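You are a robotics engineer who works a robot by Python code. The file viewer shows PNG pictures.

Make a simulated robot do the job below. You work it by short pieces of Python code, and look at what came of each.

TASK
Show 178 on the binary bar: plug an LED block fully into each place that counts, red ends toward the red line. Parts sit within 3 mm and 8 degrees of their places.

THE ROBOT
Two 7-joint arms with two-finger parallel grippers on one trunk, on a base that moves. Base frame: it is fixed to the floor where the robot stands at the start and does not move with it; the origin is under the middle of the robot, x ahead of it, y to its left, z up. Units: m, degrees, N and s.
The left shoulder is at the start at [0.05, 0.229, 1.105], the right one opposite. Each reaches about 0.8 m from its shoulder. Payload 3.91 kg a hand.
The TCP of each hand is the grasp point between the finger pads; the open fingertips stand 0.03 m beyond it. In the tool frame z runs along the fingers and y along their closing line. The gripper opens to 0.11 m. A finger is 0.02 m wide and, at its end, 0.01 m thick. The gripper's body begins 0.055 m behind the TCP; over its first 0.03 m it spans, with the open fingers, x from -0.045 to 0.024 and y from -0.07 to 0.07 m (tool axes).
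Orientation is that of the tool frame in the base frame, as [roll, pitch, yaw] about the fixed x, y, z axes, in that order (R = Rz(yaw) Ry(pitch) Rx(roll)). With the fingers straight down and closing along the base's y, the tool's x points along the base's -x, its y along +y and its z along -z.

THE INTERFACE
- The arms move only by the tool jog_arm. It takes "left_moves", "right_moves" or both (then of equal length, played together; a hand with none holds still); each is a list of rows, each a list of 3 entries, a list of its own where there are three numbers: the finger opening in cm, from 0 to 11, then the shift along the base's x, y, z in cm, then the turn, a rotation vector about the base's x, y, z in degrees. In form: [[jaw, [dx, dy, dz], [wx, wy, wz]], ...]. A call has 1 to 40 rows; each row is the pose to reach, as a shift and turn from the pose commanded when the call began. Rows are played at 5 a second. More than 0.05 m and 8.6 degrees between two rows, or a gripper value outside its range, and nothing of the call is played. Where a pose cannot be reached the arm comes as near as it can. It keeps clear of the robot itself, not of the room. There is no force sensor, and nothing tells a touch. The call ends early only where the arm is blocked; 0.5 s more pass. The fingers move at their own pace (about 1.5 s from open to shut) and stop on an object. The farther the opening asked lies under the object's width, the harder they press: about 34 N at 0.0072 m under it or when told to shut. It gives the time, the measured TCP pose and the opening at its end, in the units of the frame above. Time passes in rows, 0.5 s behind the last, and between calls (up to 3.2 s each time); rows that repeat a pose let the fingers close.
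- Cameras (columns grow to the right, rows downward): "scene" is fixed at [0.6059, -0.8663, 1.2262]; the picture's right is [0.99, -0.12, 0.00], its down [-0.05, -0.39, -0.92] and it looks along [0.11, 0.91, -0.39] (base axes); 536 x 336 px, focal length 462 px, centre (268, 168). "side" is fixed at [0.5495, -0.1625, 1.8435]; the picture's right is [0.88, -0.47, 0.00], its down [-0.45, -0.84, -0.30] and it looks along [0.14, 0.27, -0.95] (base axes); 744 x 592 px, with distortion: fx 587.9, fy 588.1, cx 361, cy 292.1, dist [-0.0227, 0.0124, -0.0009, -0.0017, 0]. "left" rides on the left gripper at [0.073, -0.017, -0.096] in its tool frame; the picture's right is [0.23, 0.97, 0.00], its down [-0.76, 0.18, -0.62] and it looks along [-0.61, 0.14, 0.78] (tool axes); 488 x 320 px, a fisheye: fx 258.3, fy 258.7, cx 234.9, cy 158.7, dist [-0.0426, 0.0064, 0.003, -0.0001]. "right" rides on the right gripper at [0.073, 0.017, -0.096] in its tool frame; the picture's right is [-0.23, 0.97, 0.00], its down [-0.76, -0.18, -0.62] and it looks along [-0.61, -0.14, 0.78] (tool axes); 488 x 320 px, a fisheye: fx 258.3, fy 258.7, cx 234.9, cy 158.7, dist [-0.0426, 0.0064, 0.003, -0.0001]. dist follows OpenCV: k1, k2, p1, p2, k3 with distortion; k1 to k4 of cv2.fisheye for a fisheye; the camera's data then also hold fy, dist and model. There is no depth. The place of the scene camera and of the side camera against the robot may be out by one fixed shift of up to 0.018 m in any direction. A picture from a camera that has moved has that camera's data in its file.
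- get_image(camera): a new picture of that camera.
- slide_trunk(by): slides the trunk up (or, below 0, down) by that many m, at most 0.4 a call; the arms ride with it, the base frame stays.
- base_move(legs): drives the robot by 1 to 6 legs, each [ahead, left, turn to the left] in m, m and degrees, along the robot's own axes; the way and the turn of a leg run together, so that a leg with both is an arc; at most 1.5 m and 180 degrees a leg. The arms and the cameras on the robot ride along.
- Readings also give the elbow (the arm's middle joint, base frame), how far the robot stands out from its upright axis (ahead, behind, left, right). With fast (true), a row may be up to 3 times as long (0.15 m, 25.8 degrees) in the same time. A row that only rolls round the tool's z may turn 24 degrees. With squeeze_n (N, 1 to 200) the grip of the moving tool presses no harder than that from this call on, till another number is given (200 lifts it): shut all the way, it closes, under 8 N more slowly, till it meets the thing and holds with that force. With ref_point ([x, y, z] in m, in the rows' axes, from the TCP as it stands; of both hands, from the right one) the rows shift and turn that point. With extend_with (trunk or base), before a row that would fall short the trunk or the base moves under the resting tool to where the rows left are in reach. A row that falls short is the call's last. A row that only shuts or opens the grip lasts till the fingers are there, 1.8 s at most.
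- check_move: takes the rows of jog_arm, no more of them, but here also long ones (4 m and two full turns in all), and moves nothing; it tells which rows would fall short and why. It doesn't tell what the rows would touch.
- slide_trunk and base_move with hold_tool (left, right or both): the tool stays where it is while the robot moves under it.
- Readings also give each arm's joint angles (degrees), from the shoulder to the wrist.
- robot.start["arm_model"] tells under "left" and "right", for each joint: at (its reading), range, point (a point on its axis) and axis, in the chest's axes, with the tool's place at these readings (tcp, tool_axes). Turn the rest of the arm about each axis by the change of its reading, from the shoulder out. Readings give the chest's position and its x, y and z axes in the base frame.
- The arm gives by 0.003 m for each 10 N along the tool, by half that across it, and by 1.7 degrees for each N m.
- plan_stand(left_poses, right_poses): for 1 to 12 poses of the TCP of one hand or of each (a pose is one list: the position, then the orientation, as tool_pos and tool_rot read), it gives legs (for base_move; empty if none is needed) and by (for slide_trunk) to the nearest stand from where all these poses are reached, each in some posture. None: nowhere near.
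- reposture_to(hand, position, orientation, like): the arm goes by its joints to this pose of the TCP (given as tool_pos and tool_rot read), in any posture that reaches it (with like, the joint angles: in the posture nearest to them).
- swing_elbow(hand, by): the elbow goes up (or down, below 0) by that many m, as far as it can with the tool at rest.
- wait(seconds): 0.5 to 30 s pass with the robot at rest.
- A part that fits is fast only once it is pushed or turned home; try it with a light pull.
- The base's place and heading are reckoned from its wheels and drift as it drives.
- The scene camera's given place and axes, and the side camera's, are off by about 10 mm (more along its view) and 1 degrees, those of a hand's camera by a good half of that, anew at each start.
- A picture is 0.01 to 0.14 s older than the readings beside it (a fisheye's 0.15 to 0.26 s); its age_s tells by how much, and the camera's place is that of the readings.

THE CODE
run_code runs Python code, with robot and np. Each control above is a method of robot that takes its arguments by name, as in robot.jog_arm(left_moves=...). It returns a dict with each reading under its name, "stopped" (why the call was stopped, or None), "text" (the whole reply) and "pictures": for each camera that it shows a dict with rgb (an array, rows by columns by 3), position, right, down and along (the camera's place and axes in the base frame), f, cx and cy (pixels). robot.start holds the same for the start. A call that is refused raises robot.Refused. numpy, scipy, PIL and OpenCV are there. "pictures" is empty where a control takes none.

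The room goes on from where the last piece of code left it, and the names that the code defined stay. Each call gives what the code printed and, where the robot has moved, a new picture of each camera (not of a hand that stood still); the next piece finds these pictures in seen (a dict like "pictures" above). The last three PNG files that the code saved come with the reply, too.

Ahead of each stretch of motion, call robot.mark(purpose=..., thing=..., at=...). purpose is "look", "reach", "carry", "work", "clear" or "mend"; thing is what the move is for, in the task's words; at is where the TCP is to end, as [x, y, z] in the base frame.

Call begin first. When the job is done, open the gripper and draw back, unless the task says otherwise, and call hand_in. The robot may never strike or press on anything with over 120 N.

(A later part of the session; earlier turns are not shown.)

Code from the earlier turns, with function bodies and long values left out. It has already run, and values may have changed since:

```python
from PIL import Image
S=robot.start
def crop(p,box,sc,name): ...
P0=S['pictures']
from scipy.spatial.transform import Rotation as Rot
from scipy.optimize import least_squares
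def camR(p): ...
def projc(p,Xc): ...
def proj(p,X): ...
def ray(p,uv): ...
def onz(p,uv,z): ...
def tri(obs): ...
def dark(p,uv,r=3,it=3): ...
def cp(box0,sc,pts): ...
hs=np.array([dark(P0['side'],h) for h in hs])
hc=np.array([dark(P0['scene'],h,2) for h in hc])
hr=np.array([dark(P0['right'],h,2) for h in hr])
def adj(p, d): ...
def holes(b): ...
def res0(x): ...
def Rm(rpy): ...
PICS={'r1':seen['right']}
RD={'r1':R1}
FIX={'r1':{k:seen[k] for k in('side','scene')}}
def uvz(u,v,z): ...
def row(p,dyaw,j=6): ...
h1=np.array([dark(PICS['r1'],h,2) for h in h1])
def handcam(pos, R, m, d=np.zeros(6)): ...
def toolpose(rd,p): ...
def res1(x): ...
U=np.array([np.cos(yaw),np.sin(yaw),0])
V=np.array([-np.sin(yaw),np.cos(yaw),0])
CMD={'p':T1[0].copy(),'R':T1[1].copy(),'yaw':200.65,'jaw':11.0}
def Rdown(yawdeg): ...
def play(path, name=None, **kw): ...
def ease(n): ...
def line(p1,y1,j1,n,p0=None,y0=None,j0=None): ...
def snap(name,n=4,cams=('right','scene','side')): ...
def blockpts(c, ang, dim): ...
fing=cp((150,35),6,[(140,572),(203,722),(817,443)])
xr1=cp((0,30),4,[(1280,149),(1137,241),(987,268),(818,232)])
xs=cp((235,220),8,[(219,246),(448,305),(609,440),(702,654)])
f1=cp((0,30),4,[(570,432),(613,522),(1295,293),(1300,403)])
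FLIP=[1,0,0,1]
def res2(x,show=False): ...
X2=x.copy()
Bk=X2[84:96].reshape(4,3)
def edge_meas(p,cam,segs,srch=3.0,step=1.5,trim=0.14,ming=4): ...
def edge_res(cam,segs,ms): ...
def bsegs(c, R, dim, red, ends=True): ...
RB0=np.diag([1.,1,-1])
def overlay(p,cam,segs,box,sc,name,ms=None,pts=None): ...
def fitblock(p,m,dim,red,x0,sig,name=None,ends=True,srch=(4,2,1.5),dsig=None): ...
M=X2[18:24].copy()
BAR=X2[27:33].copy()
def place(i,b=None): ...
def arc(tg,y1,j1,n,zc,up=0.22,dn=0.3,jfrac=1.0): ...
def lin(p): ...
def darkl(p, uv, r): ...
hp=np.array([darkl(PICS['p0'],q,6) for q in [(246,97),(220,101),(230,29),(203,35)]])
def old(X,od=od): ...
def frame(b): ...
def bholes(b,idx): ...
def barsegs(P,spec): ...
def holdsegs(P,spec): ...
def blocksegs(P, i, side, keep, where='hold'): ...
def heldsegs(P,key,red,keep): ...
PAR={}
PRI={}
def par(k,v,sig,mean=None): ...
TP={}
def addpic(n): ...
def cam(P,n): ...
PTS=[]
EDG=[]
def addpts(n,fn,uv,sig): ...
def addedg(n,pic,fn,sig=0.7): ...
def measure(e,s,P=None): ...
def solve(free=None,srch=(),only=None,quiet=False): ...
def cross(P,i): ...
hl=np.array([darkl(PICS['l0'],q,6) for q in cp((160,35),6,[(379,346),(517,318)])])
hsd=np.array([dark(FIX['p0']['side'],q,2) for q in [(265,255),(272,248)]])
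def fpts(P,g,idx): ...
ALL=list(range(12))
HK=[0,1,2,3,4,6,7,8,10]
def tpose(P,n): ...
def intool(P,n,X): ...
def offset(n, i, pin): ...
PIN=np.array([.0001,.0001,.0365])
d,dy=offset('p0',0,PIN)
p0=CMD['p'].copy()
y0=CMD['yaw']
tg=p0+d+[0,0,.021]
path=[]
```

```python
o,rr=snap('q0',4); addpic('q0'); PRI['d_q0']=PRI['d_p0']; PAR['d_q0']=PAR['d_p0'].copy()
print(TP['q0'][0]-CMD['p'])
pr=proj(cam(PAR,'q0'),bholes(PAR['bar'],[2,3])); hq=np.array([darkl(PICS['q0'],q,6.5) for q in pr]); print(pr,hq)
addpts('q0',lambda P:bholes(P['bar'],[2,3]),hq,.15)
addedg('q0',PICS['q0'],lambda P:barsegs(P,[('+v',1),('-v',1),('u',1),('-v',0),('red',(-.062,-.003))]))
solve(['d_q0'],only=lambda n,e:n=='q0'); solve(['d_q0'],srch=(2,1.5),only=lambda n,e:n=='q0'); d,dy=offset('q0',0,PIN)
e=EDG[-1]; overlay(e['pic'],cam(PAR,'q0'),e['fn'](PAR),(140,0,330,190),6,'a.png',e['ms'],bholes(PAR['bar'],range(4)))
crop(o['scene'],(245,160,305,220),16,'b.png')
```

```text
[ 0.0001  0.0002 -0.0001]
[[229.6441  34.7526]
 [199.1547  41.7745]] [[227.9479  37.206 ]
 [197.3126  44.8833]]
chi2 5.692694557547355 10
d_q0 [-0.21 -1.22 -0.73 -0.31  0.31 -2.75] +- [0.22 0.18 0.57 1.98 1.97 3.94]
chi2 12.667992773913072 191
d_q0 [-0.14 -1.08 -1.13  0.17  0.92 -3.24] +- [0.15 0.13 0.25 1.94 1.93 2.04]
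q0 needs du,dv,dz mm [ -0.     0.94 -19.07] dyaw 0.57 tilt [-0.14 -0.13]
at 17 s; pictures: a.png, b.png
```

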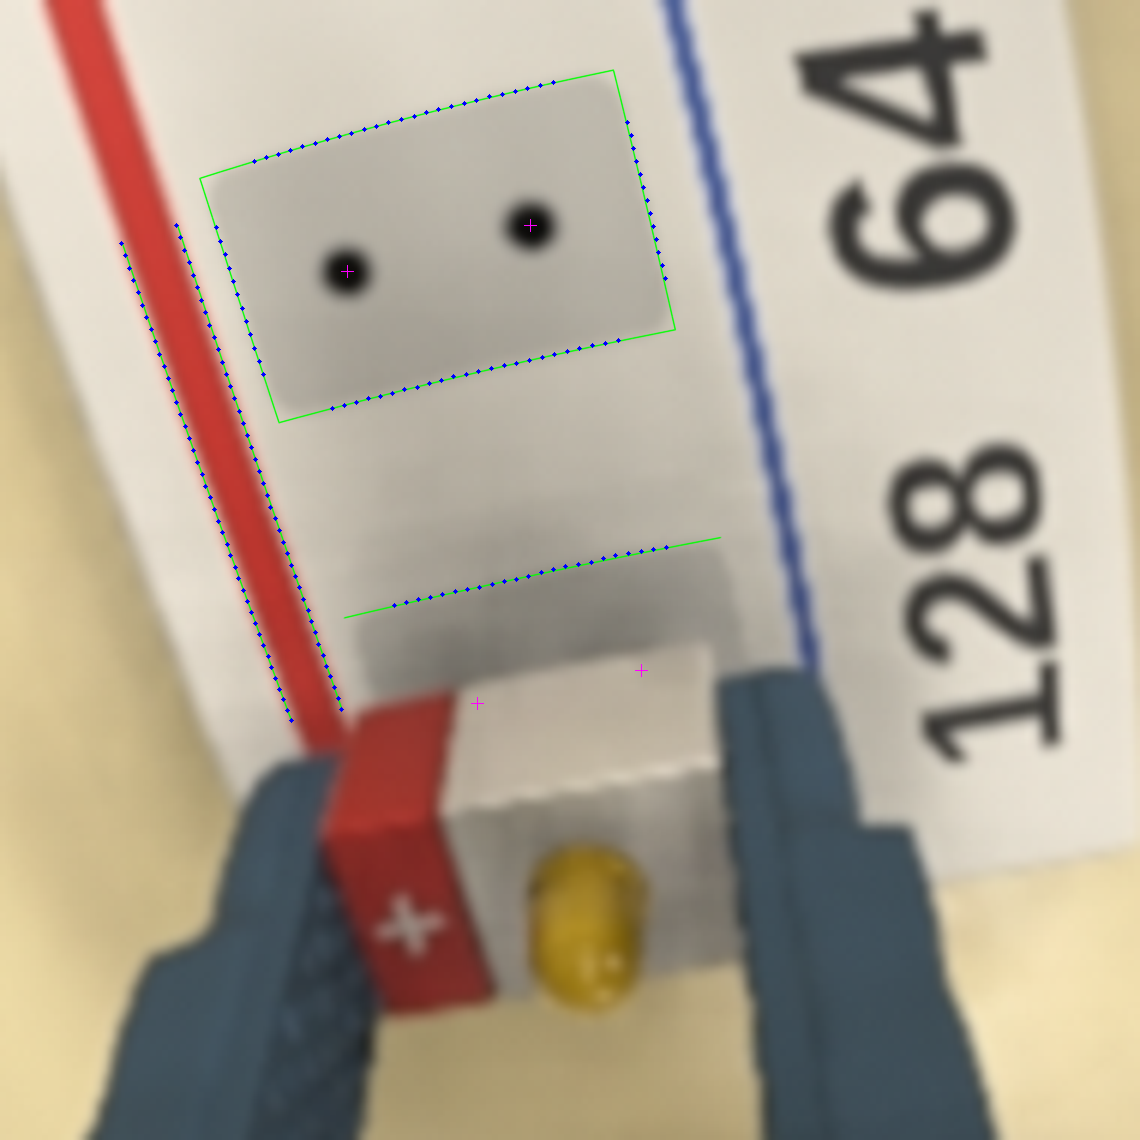

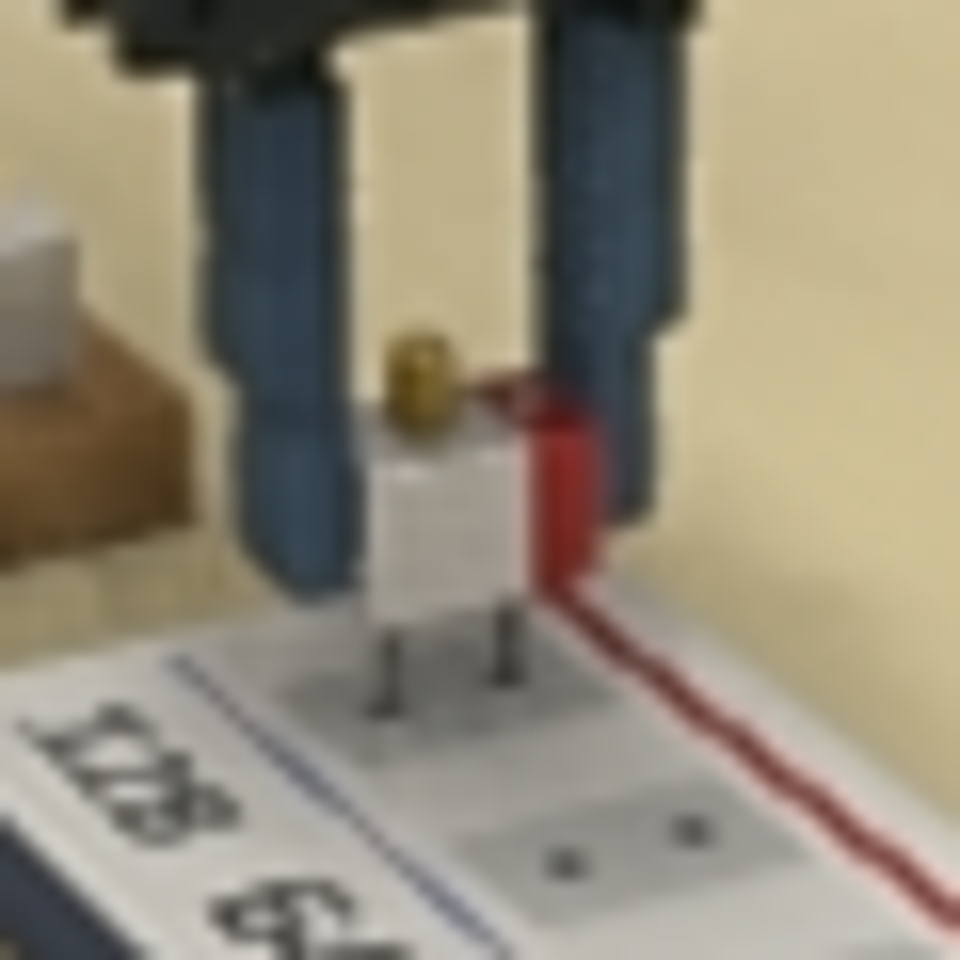

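```python
EDG[-1]['done']=True
p0=CMD['p'].copy(); y0=CMD['yaw']; p1=p0+V*.0008
robot.mark(purpose='work',thing='LED block into place 128',at=[float(a) for a in p1+[0,0,-.007]])
r=play([(2.6,p1,y0+.3),(2.6,p1+[0,0,-.0015],y0+.3),(2.6,p1+[0,0,-.004],y0+.3),(2.6,p1+[0,0,-.007],y0+.3)],'i0')
def locate(n,i,pin,hidx,spec,prev=None,n_snap=3,rad=6.5,show='a.png'):
    o,rr=snap(n,n_snap); addpic(n); PRI['d_'+n]=(np.zeros(6),np.array([.001]*3+[.002,.002,.008]))
    if prev: PAR['d_'+n]=PAR['d_'+prev].copy()
    if len(hidx):
        pr=proj(cam(PAR,n),bholes(PAR['bar'],hidx)); hq=np.array([darkl(PICS[n],darkl(PICS[n],q,9),rad) for q in pr]); print('hole shift px',(hq-pr).round(1).tolist())
        addpts(n,lambda P:bholes(P['bar'],hidx),hq,.15); solve(['d_'+n],only=lambda k,e:k==n,quiet=True)
    addedg(n,PICS[n],lambda P:barsegs(P,spec)); solve(['d_'+n],srch=(2.5,1.5),only=lambda k,e:k==n); e=EDG[-1]; e['done']=True
    if show: overlay(e['pic'],cam(PAR,n),e['fn'](PAR),(140,0,330,190),5,show,e['ms'],bholes(PAR['bar'],list(hidx)+[2*i,2*i+1]))
    return offset(n,i,pin)
d,dy=locate('i0',0,PIN,[2,3],[('+v',1),('-v',1),('u',1),('red',(-.062,-.008))],'q0')
b=fitblock(lin(PICS['i0']),PAR['m'],PAR['dim'],-1,PAR['held0'],[.003,.003,.003,.005,.02,.03])
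crop(FIX['i0']['scene'],(245,160,305,220),14,'b.png')
```

```text
stopped None t 18.5 uvz [ 0.6838 -0.2183  0.8225] err mm [ 0.4 -0.7 -0.8] rot [179.9, -0.1, -69.7] gap 0.0348 q [75.5, 45.1, -86.4, 95.8, -100.8, 84.5, 141.3] chest [0.1921, 0.074, 1.1019]
hole shift px [[0.9, -2.5], [0.9, -2.5]]
chi2 6.261807834841847 167
d_i0 [ 0.13  0.32 -0.08  0.32  0.13 -3.77] +- [0.16 0.14 0.29 1.96 1.96 2.36]
i0 needs du,dv,dz mm [  0.46   0.19 -12.84] dyaw 0.64 tilt [-0.05 -0.07]
block in tool mm [-0.46 -0.39 38.2 ] deg [-0.42  1.34  0.29] dim [35.42 21.16 23.22 11.21] rms 0.5 per edge [-0.01, 0.07, -0.22, 0.08, -1.05, -0.23, -0.21, 0.08, -0.17, 0.34, 0.84, -0.87]
at 19 s; pictures: scene, right, side, a.png, b.png
```

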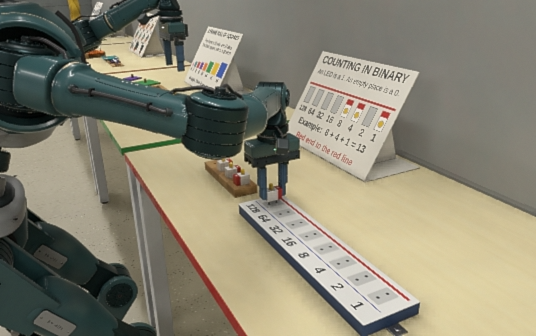

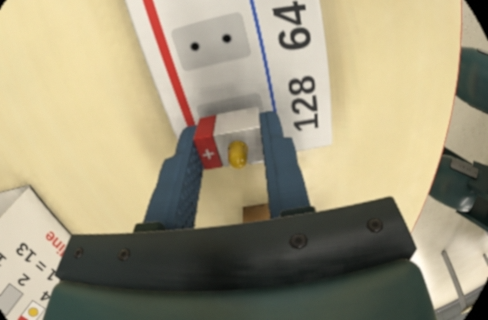

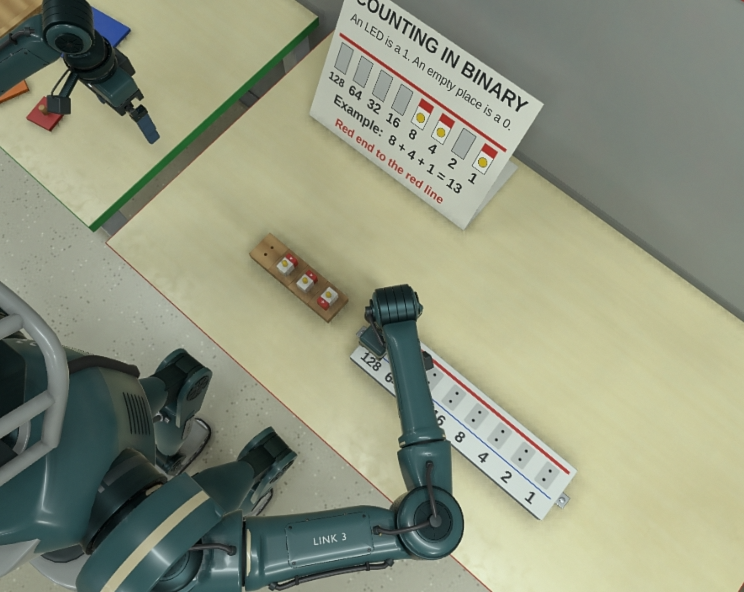

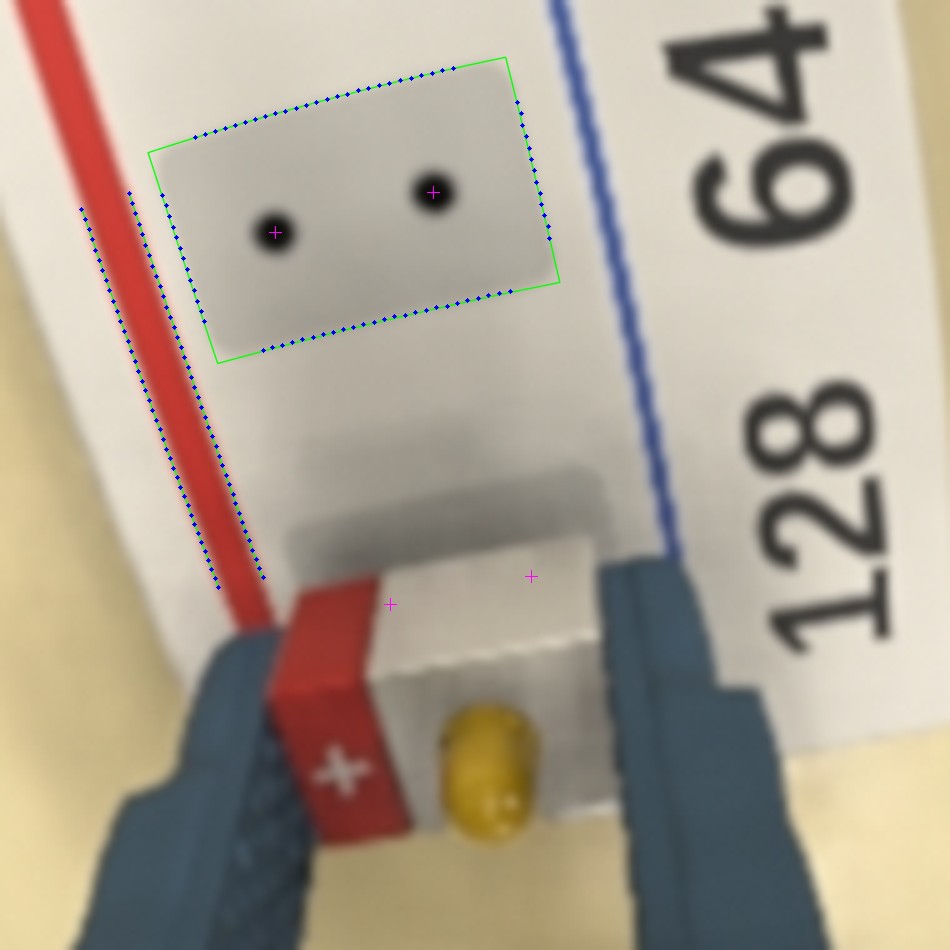

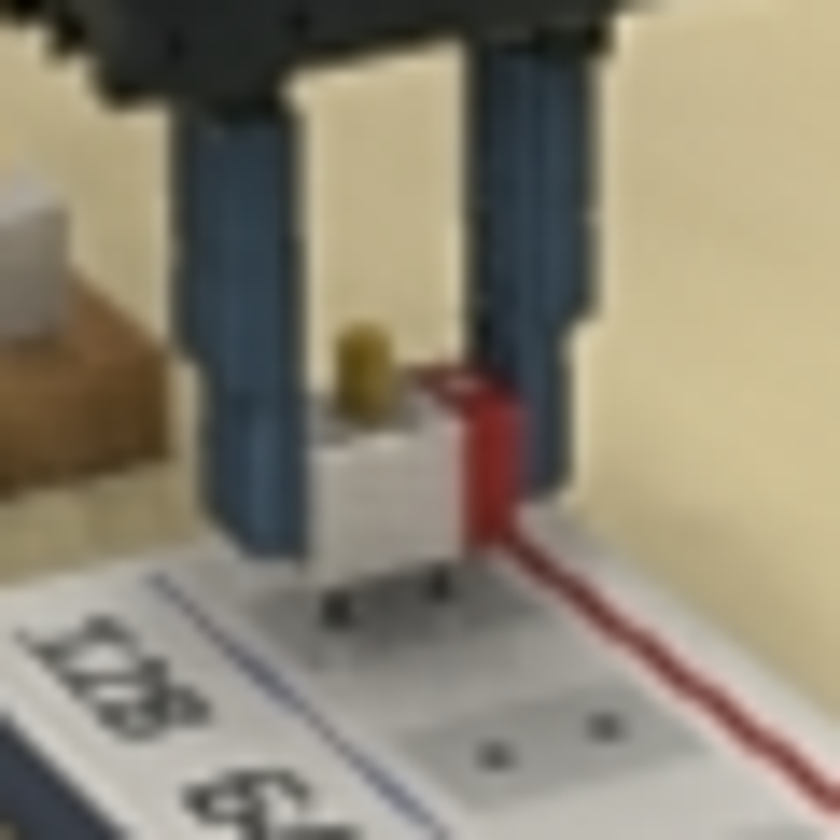

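```python
p0=CMD['p'].copy(); y0=CMD['yaw']; p1=p0+U*.0003
robot.mark(purpose='work',thing='LED block into place 128',at=[float(a) for a in p1+[0,0,-.013]])
r=play([(2.6,p1+[0,0,-h],y0) for h in(.003,.007,.011,.0145,.017,.018)],'s0')
d,dy=locate('s0',0,PIN,[2,3],[('+v',1),('-v',1),('u',1),('red',(-.062,-.012))],'i0')
b=fitblock(lin(PICS['s0']),PAR['m'],PAR['dim'],-1,PAR['held0'],[.003,.003,.003,.005,.02,.03])
crop(FIX['s0']['scene'],(245,160,305,220),14,'b.png')
```

```text
stopped None t 19.9 uvz [ 0.6833 -0.2173  0.8119] err mm [-0.7 -0.1  6.6] rot [179.9, -0.1, -69.7] gap 0.0348 q [74.3, 44.7, -86.8, 95.0, -101.9, 83.3, 141.0] chest [0.1908, 0.0732, 1.1029]
hole shift px [[0.2, 2.1], [0.1, 2.1]]
chi2 8.080188538381542 174
d_s0 [ 0.39 -0.71 -0.38  0.26  0.18 -4.07] +- [0.14 0.12 0.25 1.96 1.96 2.33]
s0 needs du,dv,dz mm [ 0.35  0.11 -1.07] dyaw 0.61 tilt [-0.06 -0.11]
block in tool mm [-0.58 -0.52 38.29] deg [-0.21  1.48  0.51] dim [35.42 21.16 23.22 11.21] rms 0.51 per edge [0.01, 0.04, -0.42, 0.12, -0.96, -0.95, -0.22, 0.09, -0.39, 0.42, 0.78, -0.73]
at 20 s; pictures: scene, right, side, a.png, b.png
```

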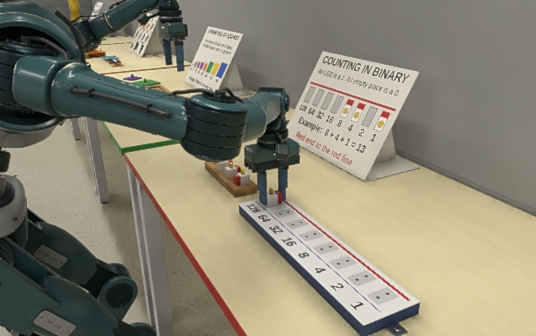

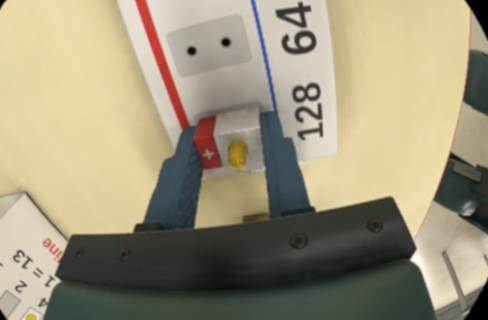

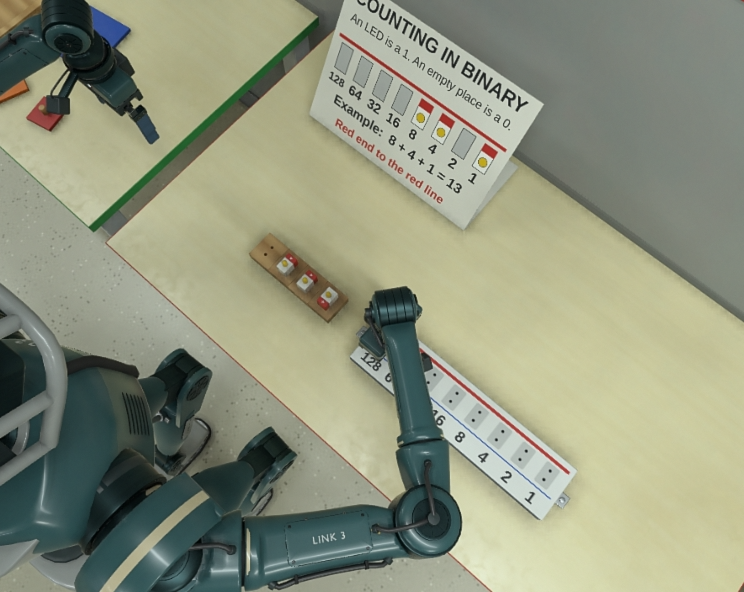

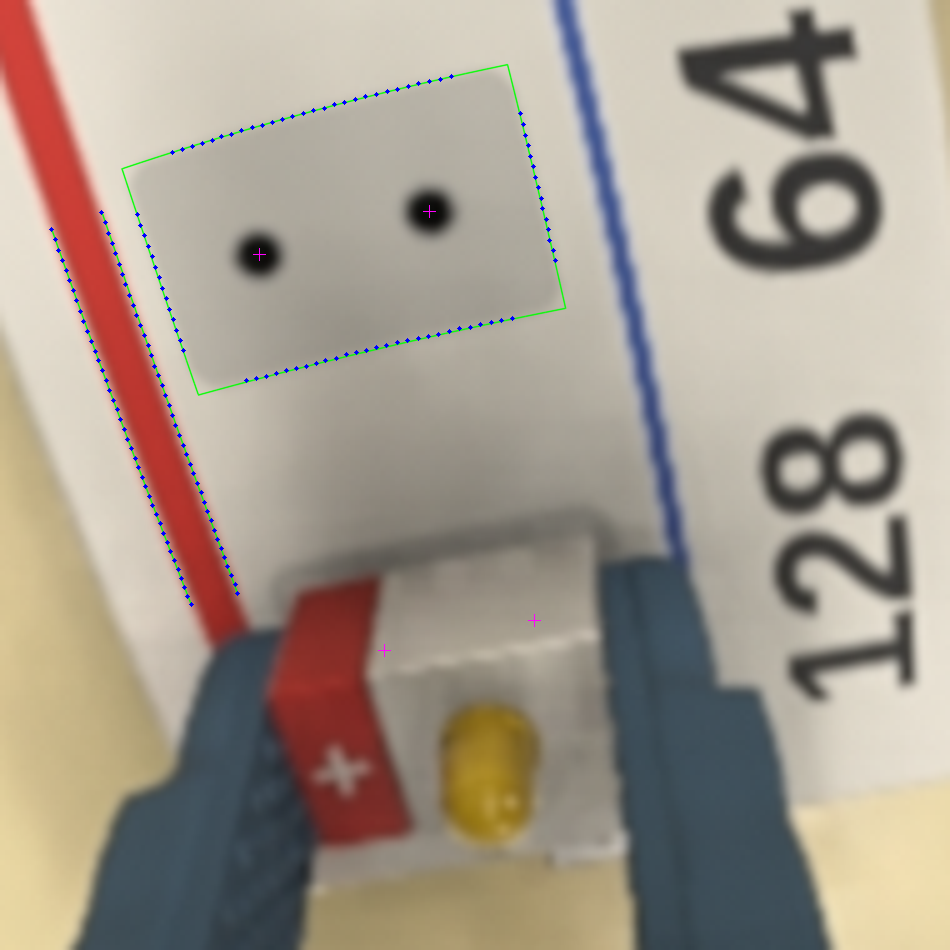

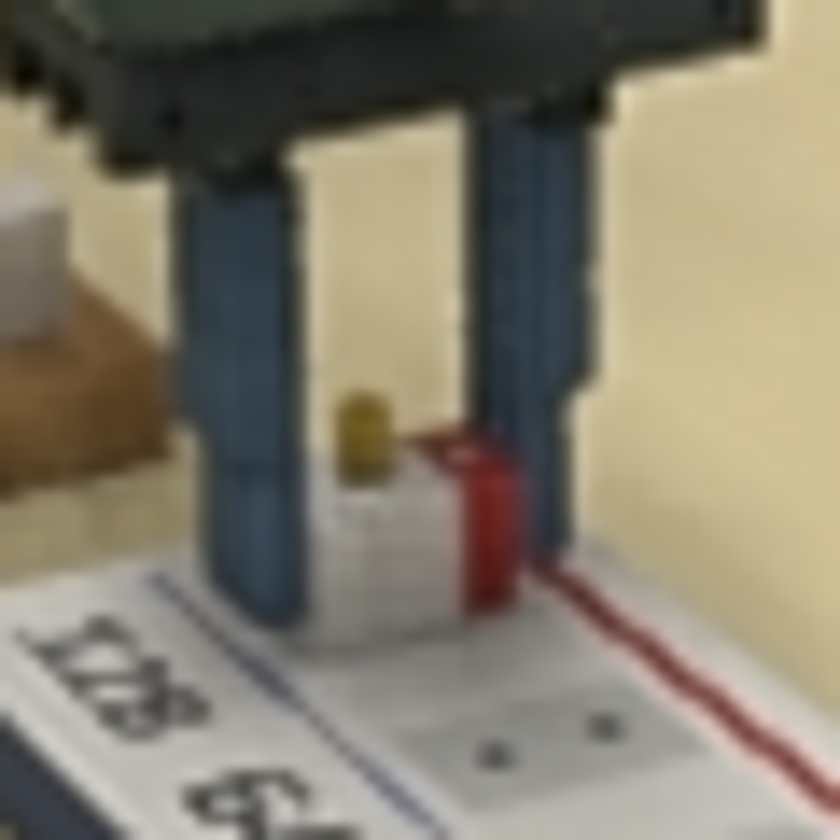

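```python
p0=CMD['p'].copy(); y0=CMD['yaw']
robot.mark(purpose='work',thing='LED block into place 128',at=[float(a) for a in p0+[0,0,.005]])
r=play([(2.6,p0+[0,0,-h],y0) for h in(.0015,.003)],'s0b')
d,dy=locate('s0b',0,PIN,[2,3],[('+v',1),('-v',1),('u',1),('red',(-.062,-.012))],'s0',show=None)
b=fitblock(lin(PICS['s0b']),PAR['m'],PAR['dim'],-1,PAR['held0'],[.003,.003,.003,.005,.02,.03])
Image.fromarray(np.hstack([np.array(crop(PICS[n],(180,85,280,185),7,'t.png')) for n in('s0','s0b')])).save('a.png')
```

```text
stopped None t 20.5 uvz [ 0.6833 -0.2172  0.8119] err mm [-0.7  0.   9.6] rot [-179.9, -0.3, -69.7] gap 0.0348 q [74.3, 44.7, -86.7, 94.8, -101.9, 83.3, 140.9] chest [0.1903, 0.0731, 1.1028]
hole shift px [[-0.3, 0.0], [-0.5, 0.0]]
chi2 8.904743151392692 174
d_s0b [ 0.21 -0.66 -0.41  0.28  0.3  -4.4 ] +- [0.14 0.12 0.25 1.96 1.96 2.34]
s0b needs du,dv,dz mm [ 0.33  0.1  -0.98] dyaw 0.63 tilt [ 0.08 -0.17]
block in tool mm [-0.58 -0.49 38.23] deg [-0.25  1.45  0.56] dim [35.42 21.16 23.22 11.21] rms 0.52 per edge [0.05, 0.02, -0.43, 0.12, -0.94, -1.29, -0.25, 0.11, -0.37, 0.39, 0.77, -0.73]
at 21 s; pictures: scene, side, t.png, a.png
```

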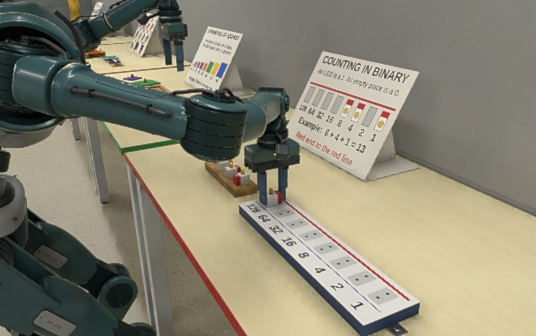

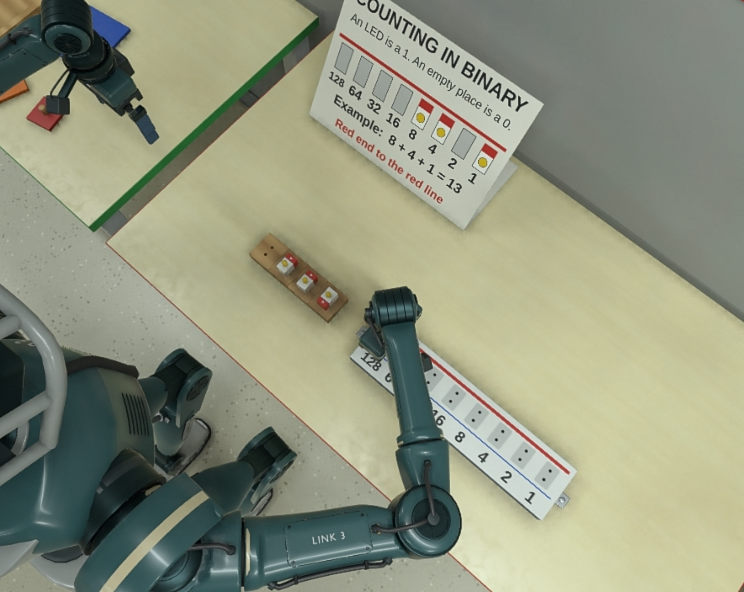

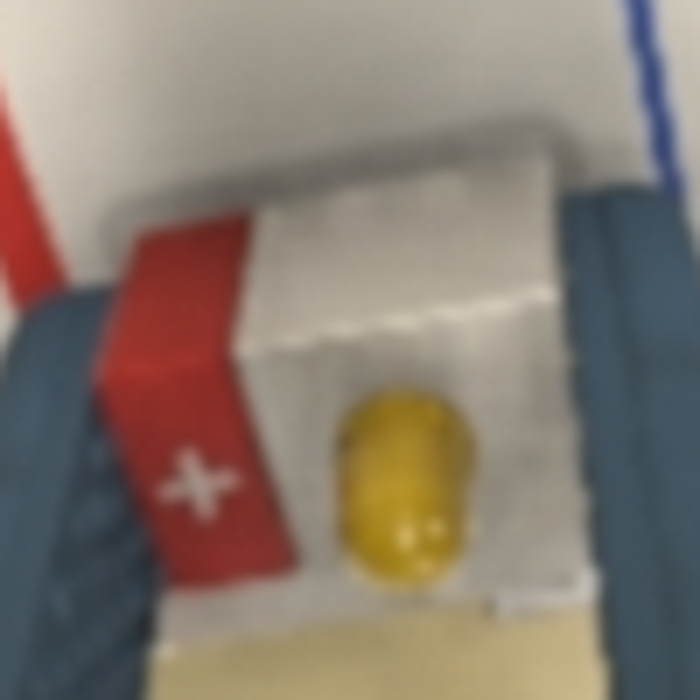

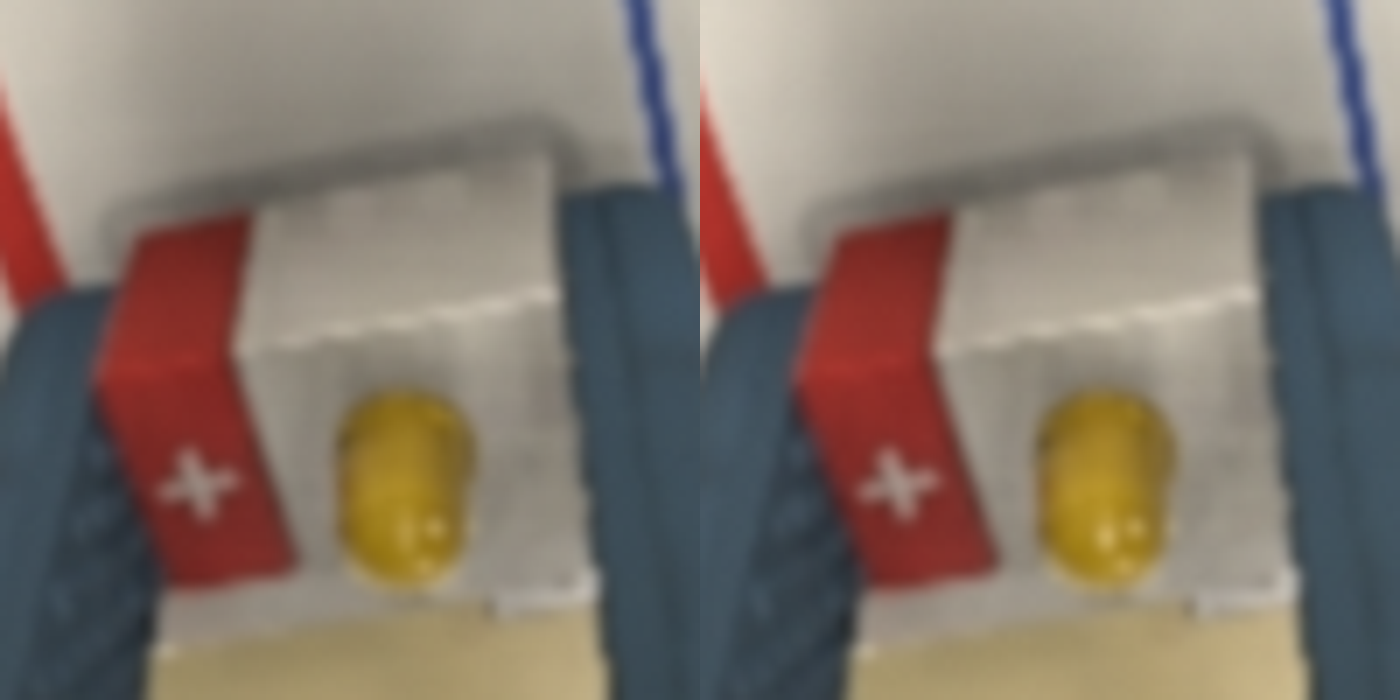

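```python
p0=CMD['p'].copy(); y0=CMD['yaw']; print(p0)
tg=p0.copy(); tg[2]=.8135
robot.mark(purpose='work',thing='light pull on LED block in place 128',at=[float(a) for a in tg])
r=play([(2.6,p0+(tg-p0)*s,y0) for s in(.4,.8,1)],'t0')
d,dy=locate('t0',0,PIN,[2,3],[('+v',1),('-v',1),('u',1),('red',(-.062,-.012))],'s0',show=None)
b=fitblock(lin(PICS['t0']),PAR['m'],PAR['dim'],-1,PAR['held0'],[.003,.003,.003,.005,.02,.03])
```

```text
[0.7166 0.0405 0.8023]
stopped None t 21.3 uvz [ 0.6834 -0.2174  0.8119] err mm [-0.6 -0.1 -1.6] rot [-180.0, -0.2, -69.7] gap 0.0348 q [74.3, 44.8, -86.7, 95.3, -101.9, 83.4, 141.1] chest [0.1931, 0.0734, 1.103]
hole shift px [[-0.3, 0.0], [-0.4, 0.1]]
chi2 8.055512343736966 174
d_t0 [ 0.21 -0.67 -0.44  0.24  0.27 -4.29] +- [0.14 0.12 0.25 1.96 1.96 2.33]
t0 needs du,dv,dz mm [ 0.33  0.11 -0.99] dyaw 0.62 tilt [-0.02 -0.13]
block in tool mm [-0.63 -0.55 38.31] deg [-0.18  1.34  0.51] dim [35.42 21.16 23.22 11.21] rms 0.49 per edge [0.1, -0.01, -0.28, 0.08, -0.98, -0.22, 0.09, -0.33, 0.4, 0.78, -0.7]
at 21 s; pictures: scene, side
```

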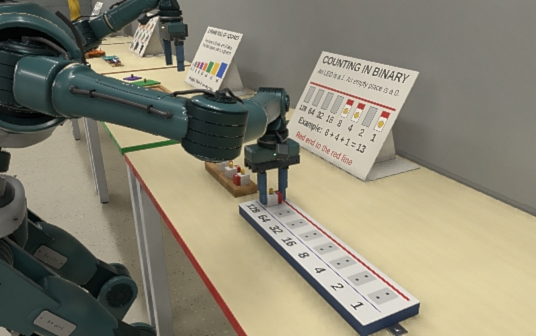

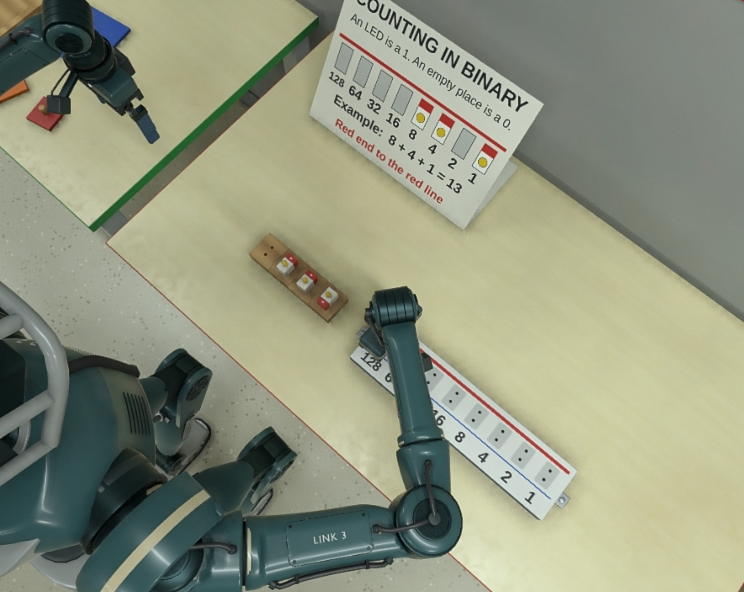

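```python
def hop(tg,y1,jaw,zc,n,rise=(.006,.018,.034),sink=(.034,.018,.007,0)):
    # straight up, over in one arc, straight down
    p0=CMD['p'].copy(); y0=CMD['yaw']; up=[(jaw,p0+[0,0,h],y0) for h in rise]
    a=up[-1][1]; b=tg+[0,0,sink[0]]; mid=[]
    for k in range(1,n+1):
        t=k/n; sx=t*t*(3-2*t)*.75+.25*t; sy=ease(n)[k-1]; p=a+(b-a)*sx
        w=min(1,2.2/n*2); p[2]=a[2]+(zc-a[2])*np.sin(np.pi/2*min(1,t/min(w,.5)))+(b[2]-zc)*(1-np.sin(np.pi/2*min(1,(1-t)/min(w,.5))))
        mid.append((jaw,p,y0+(y1-y0)*sy))
    return up,mid,[(jaw,tg+[0,0,h],y1) for h in sink[1:]]
def hblock(i): return frame(PAR['hold'])(-.0002,-.052*i)
YH=np.degrees(PAR['hold'][3])
tg=hblock(1); tg[2]=.8085
up,mid,dn=hop(tg,YH-90,5.2,.876,9,rise=(.008,.022,.04),sink=(.045,.026,.012,.004,0))
for j,p,y in up+mid+dn: print(round(p@U,4),round(p@V,4),round(p[2],4),round(y,1))
robot.mark(purpose='clear',thing='LED block in place 128',at=[float(a) for a in CMD['p']])
r=play([(5.2,CMD['p'].copy(),CMD['yaw'])])
robot.mark(purpose='reach',thing='second LED block',at=[float(a) for a in tg])
r=play(up+mid+dn,'g1')
```

```text
0.684 -0.2175 0.8215 -69.6
0.684 -0.2175 0.8355 -69.6
0.684 -0.2175 0.8535 -69.6
0.6833 -0.2045 0.8614 -69.5
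0.6821 -0.1809 0.8682 -69.5
0.6805 -0.1499 0.8732 -69.4
0.6786 -0.1143 0.8758 -69.3
0.6766 -0.0772 0.8758 -69.2
0.6748 -0.0416 0.8732 -69.1
0.6731 -0.0106 0.8682 -69.0
0.6719 0.013 0.8614 -69.0
0.6712 0.026 0.8535 -68.9
0.6712 0.026 0.8345 -68.9
0.6712 0.026 0.8205 -68.9
0.6712 0.026 0.8125 -68.9
0.6712 0.026 0.8085 -68.9
stopped None t 21.9 uvz [ 0.6831 -0.2175  0.8119] err mm [-0.8 -0.3 -1.6] rot [-180.0, -0.2, -69.7] gap 0.052 q [74.3, 44.8, -86.7, 95.2, -101.9, 83.5, 141.1] chest [0.193, 0.0732, 1.1033]
stopped None t 25.5 uvz [0.6708 0.0256 0.8078] err mm [-0.2 -0.6 -0.7] rot [-180.0, -0.2, -69.2] gap 0.052 q [75.6, 7.3, -89.5, 78.0, -103.8, 85.9, 161.0] chest [0.1929, 0.0721, 1.1026]
at 25 s; pictures: scene, right, side
```

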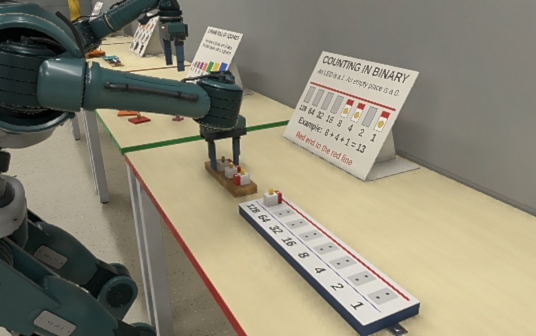

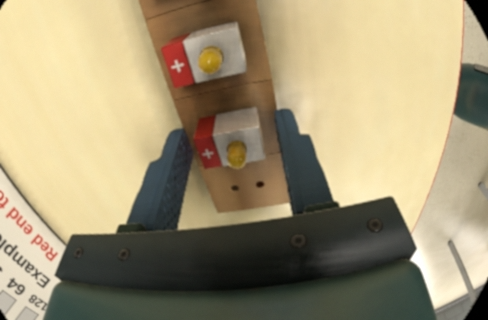

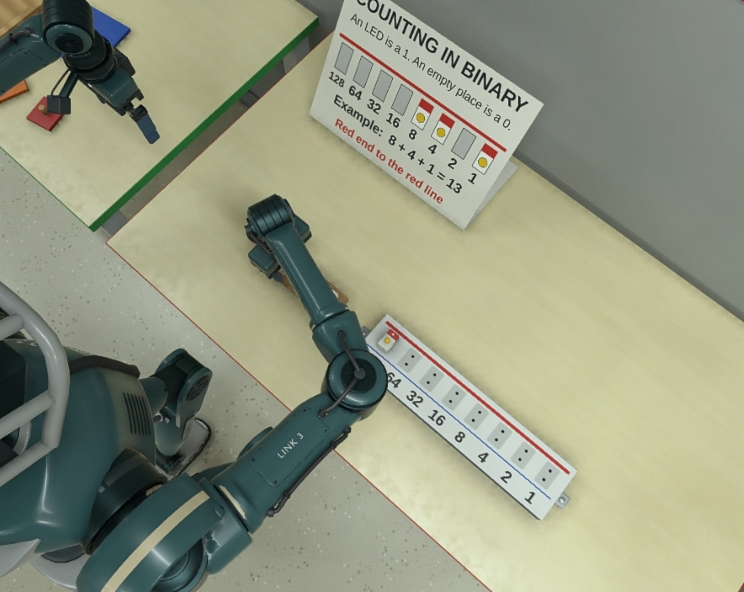

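```python
o,rr=snap('g1',3); addpic('g1'); PRI['d_g1']=(np.zeros(6),np.array([.001]*3+[.002,.002,.008]))
print(TP['g1'][0]-CMD['p'])
addedg('g1',PICS['g1'],lambda P:blocksegs(P,1,-1,ALL)+holdsegs(P,[('-u',-.075,-.065),('+u',-.075,-.06),('+u',-.02,.02)]))
solve(['d_g1'],srch=(4,2.5,1.5),only=lambda k,e:k=='g1'); e=EDG[-1]; e['done']=True
overlay(e['pic'],cam(PAR,'g1'),e['fn'](PAR),(140,0,330,235),5,'a.png',e['ms'],bholes(PAR['hold'],[0,1]))
print(intool(PAR,'g1',bholes(PAR['hold'],[2,3]))*1000)
crop(o['scene'],(195,130,305,220),9,'b.png'); crop(o['side'],(345,305,435,385),10,'c.png')
```

```text
[-0.0002 -0.0014 -0.0002]
chi2 62.992250586734414 136
d_g1 [-0.29  0.5   1.04  1.83 -1.9  -4.78] +- [0.08 0.23 0.35 1.9  1.86 2.65]
[[ -0.693    8.6288  38.1025]
 [ -0.8525 -10.3706  38.1321]]
at 25 s; pictures: a.png, b.png, c.png
```

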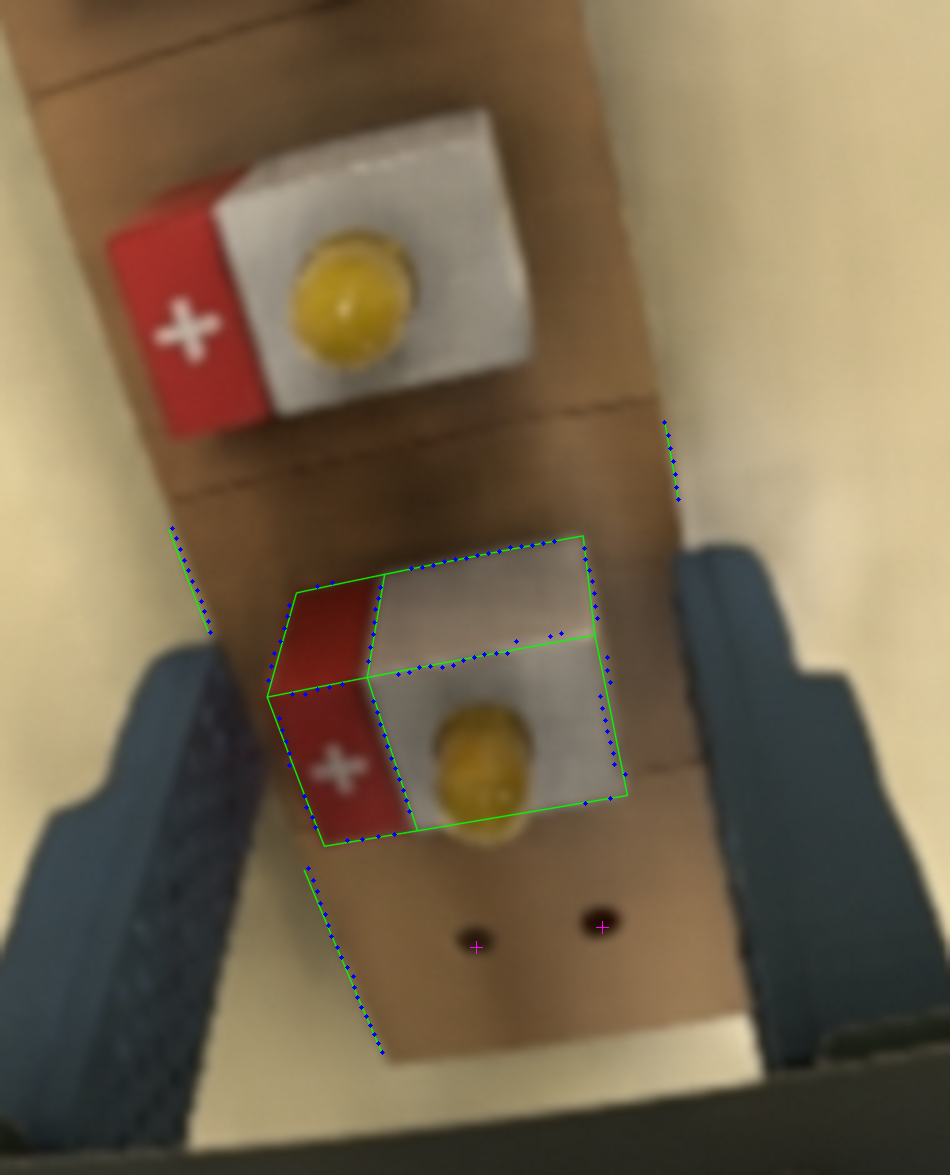

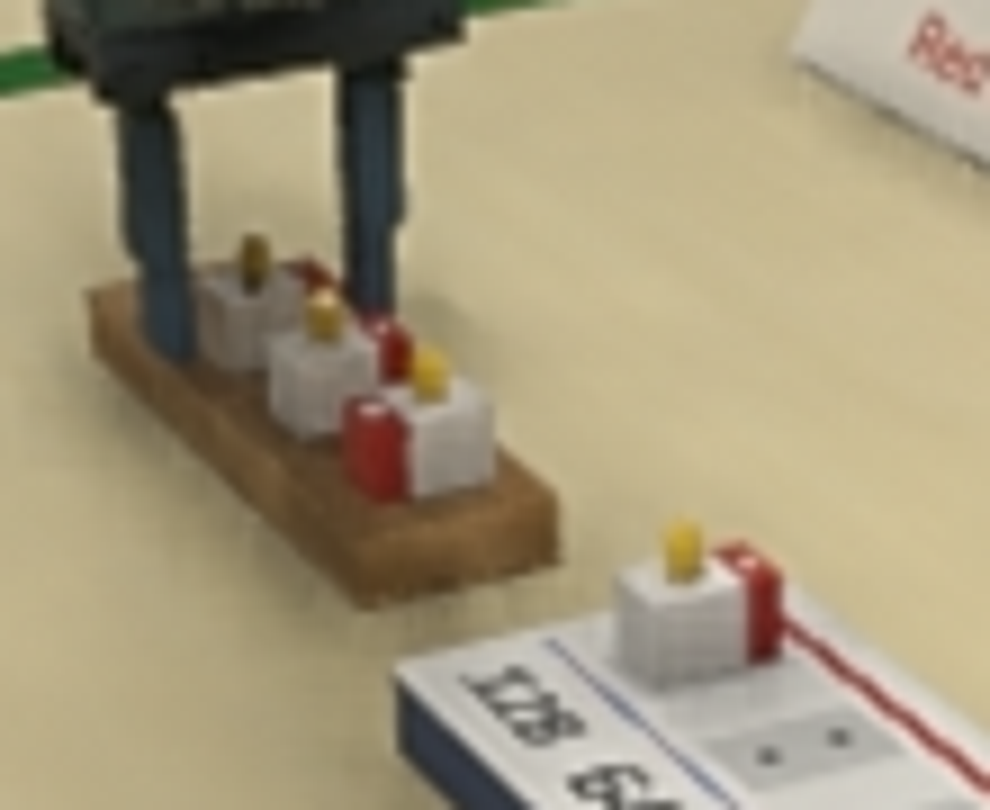

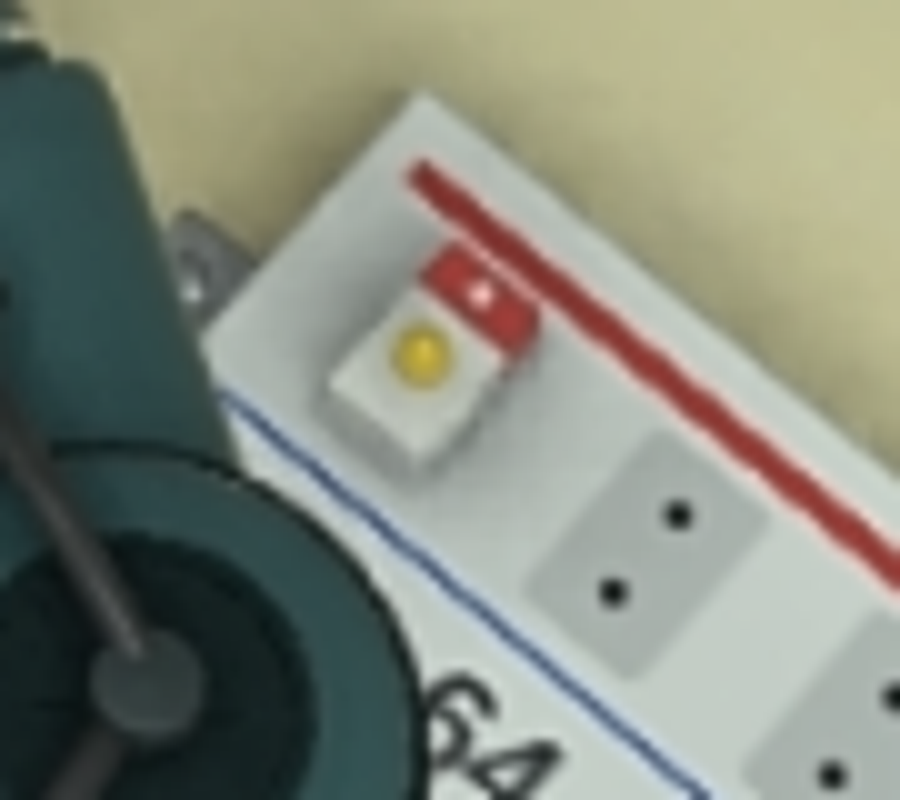

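```python
def arch(tg,y1,jaw,za,zc,zb,n,ra=.05,rb=.05,j1=None):
    # straight up to za, rounded corner to zc, across, rounded corner down to zb, straight down to tg
    p0=CMD['p'].copy(); y0=CMD['yaw']; D=np.linalg.norm((tg-p0)[:2]); e=(tg-p0)*[1,1,0]/D; ra=min(ra,D/2); rb=min(rb,D/2)
    a=np.linspace(0,np.pi/2,30)
    s=np.r_[0,ra*(1-np.cos(a)),D-rb+rb*np.sin(a),D]; z=np.r_[p0[2],za+(zc-za)*np.sin(a),zb+(zc-zb)*np.cos(a),tg[2]]
    L=np.r_[0,np.cumsum(np.hypot(np.diff(s),1.6*np.diff(z))+1e-9)]; t=np.arange(1,n+1)/n; q=L[-1]*(.2*t+.8*(1-np.cos(np.pi*t))/2)
    ss=np.interp(q,L,s); zz=np.interp(q,L,z)
    k0=np.argmax(ss>1e-4); k1=np.argmax(ss>D-1e-4); fy=np.clip((np.arange(n)-k0+1)/(k1-k0+1),0,1); fy=.75*fy+.25*(1-np.cos(np.pi*fy))/2
    path=[(jaw,np.r_[(p0+e*ss[k])[:2],zz[k]],y0+(y1-y0)*fy[k]) for k in range(n)]
    P=np.array([p0]+[p[1] for p in path]); print('max step',np.linalg.norm(np.diff(P,axis=0),axis=1).max().round(4),np.abs(np.diff([y0]+[p[2] for p in path])).max().round(1))
    return path
def bplace(i): return bholes(PAR['bar'],[2*i,2*i+1]).mean(0)
YBAR=np.degrees(PAR['bar'][3])
p0=CMD['p'].copy(); y0=CMD['yaw']
tg=bplace(2)+[0,0,.038+.023]+V*(-.0007)
path=arch(tg,YBAR-90,2.6,.853,.89,.86,19,.04,.05)
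for j,p,y in path: print(round(p@U,4),round(p@V,4),round(p[2],4),round(y,1))
robot.mark(purpose='reach',thing='second LED block',at=[float(a) for a in p0])
r=play([(2.6,p0,y0),(2.6,p0,y0)],'c1')
assert abs(r['right_finger_gap']-.0348)<.002
robot.mark(purpose='carry',thing='LED block to place 32',at=[float(a) for a in tg])
r=play(path,'q1')
```

```text
max step 0.0403 0.0
0.6712 0.026 0.8138 -68.9
0.6712 0.026 0.8226 -68.9
0.6712 0.026 0.8348 -68.9
0.6712 0.026 0.8501 -68.9
0.6713 0.0225 0.8681 -69.0
0.6719 0.0054 0.8854 -69.0
0.6731 -0.029 0.89 -69.0
0.6744 -0.0674 0.89 -69.0
0.6757 -0.1073 0.89 -69.1
0.677 -0.1476 0.89 -69.1
0.6784 -0.1875 0.89 -69.1
0.6797 -0.2259 0.89 -69.2
0.6809 -0.262 0.89 -69.2
0.6819 -0.2944 0.8871 -69.2
0.6827 -0.316 0.8753 -69.2
0.6829 -0.323 0.8608 -69.3
0.6829 -0.323 0.8486 -69.3
0.6829 -0.323 0.8398 -69.3
0.6829 -0.323 0.8345 -69.3
stopped None t 26.4 uvz [0.6707 0.0255 0.8077] err mm [-0.3 -0.7 -0.8] rot [-180.0, -0.2, -69.2] gap 0.0348 q [75.5, 7.3, -89.5, 78.0, -103.8, 85.9, 161.0] chest [0.1929, 0.0721, 1.1026]
stopped None t 30.7 uvz [ 0.6825 -0.3246  0.8345] err mm [ 0.1 -1.6 -0. ] rot [-180.0, -0.1, -69.1] gap 0.0348 q [73.8, 57.9, -82.8, 94.0, -99.2, 84.1, 125.9] chest [0.1921, 0.0737, 1.1071]
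at 31 s; pictures: scene, right, side
```

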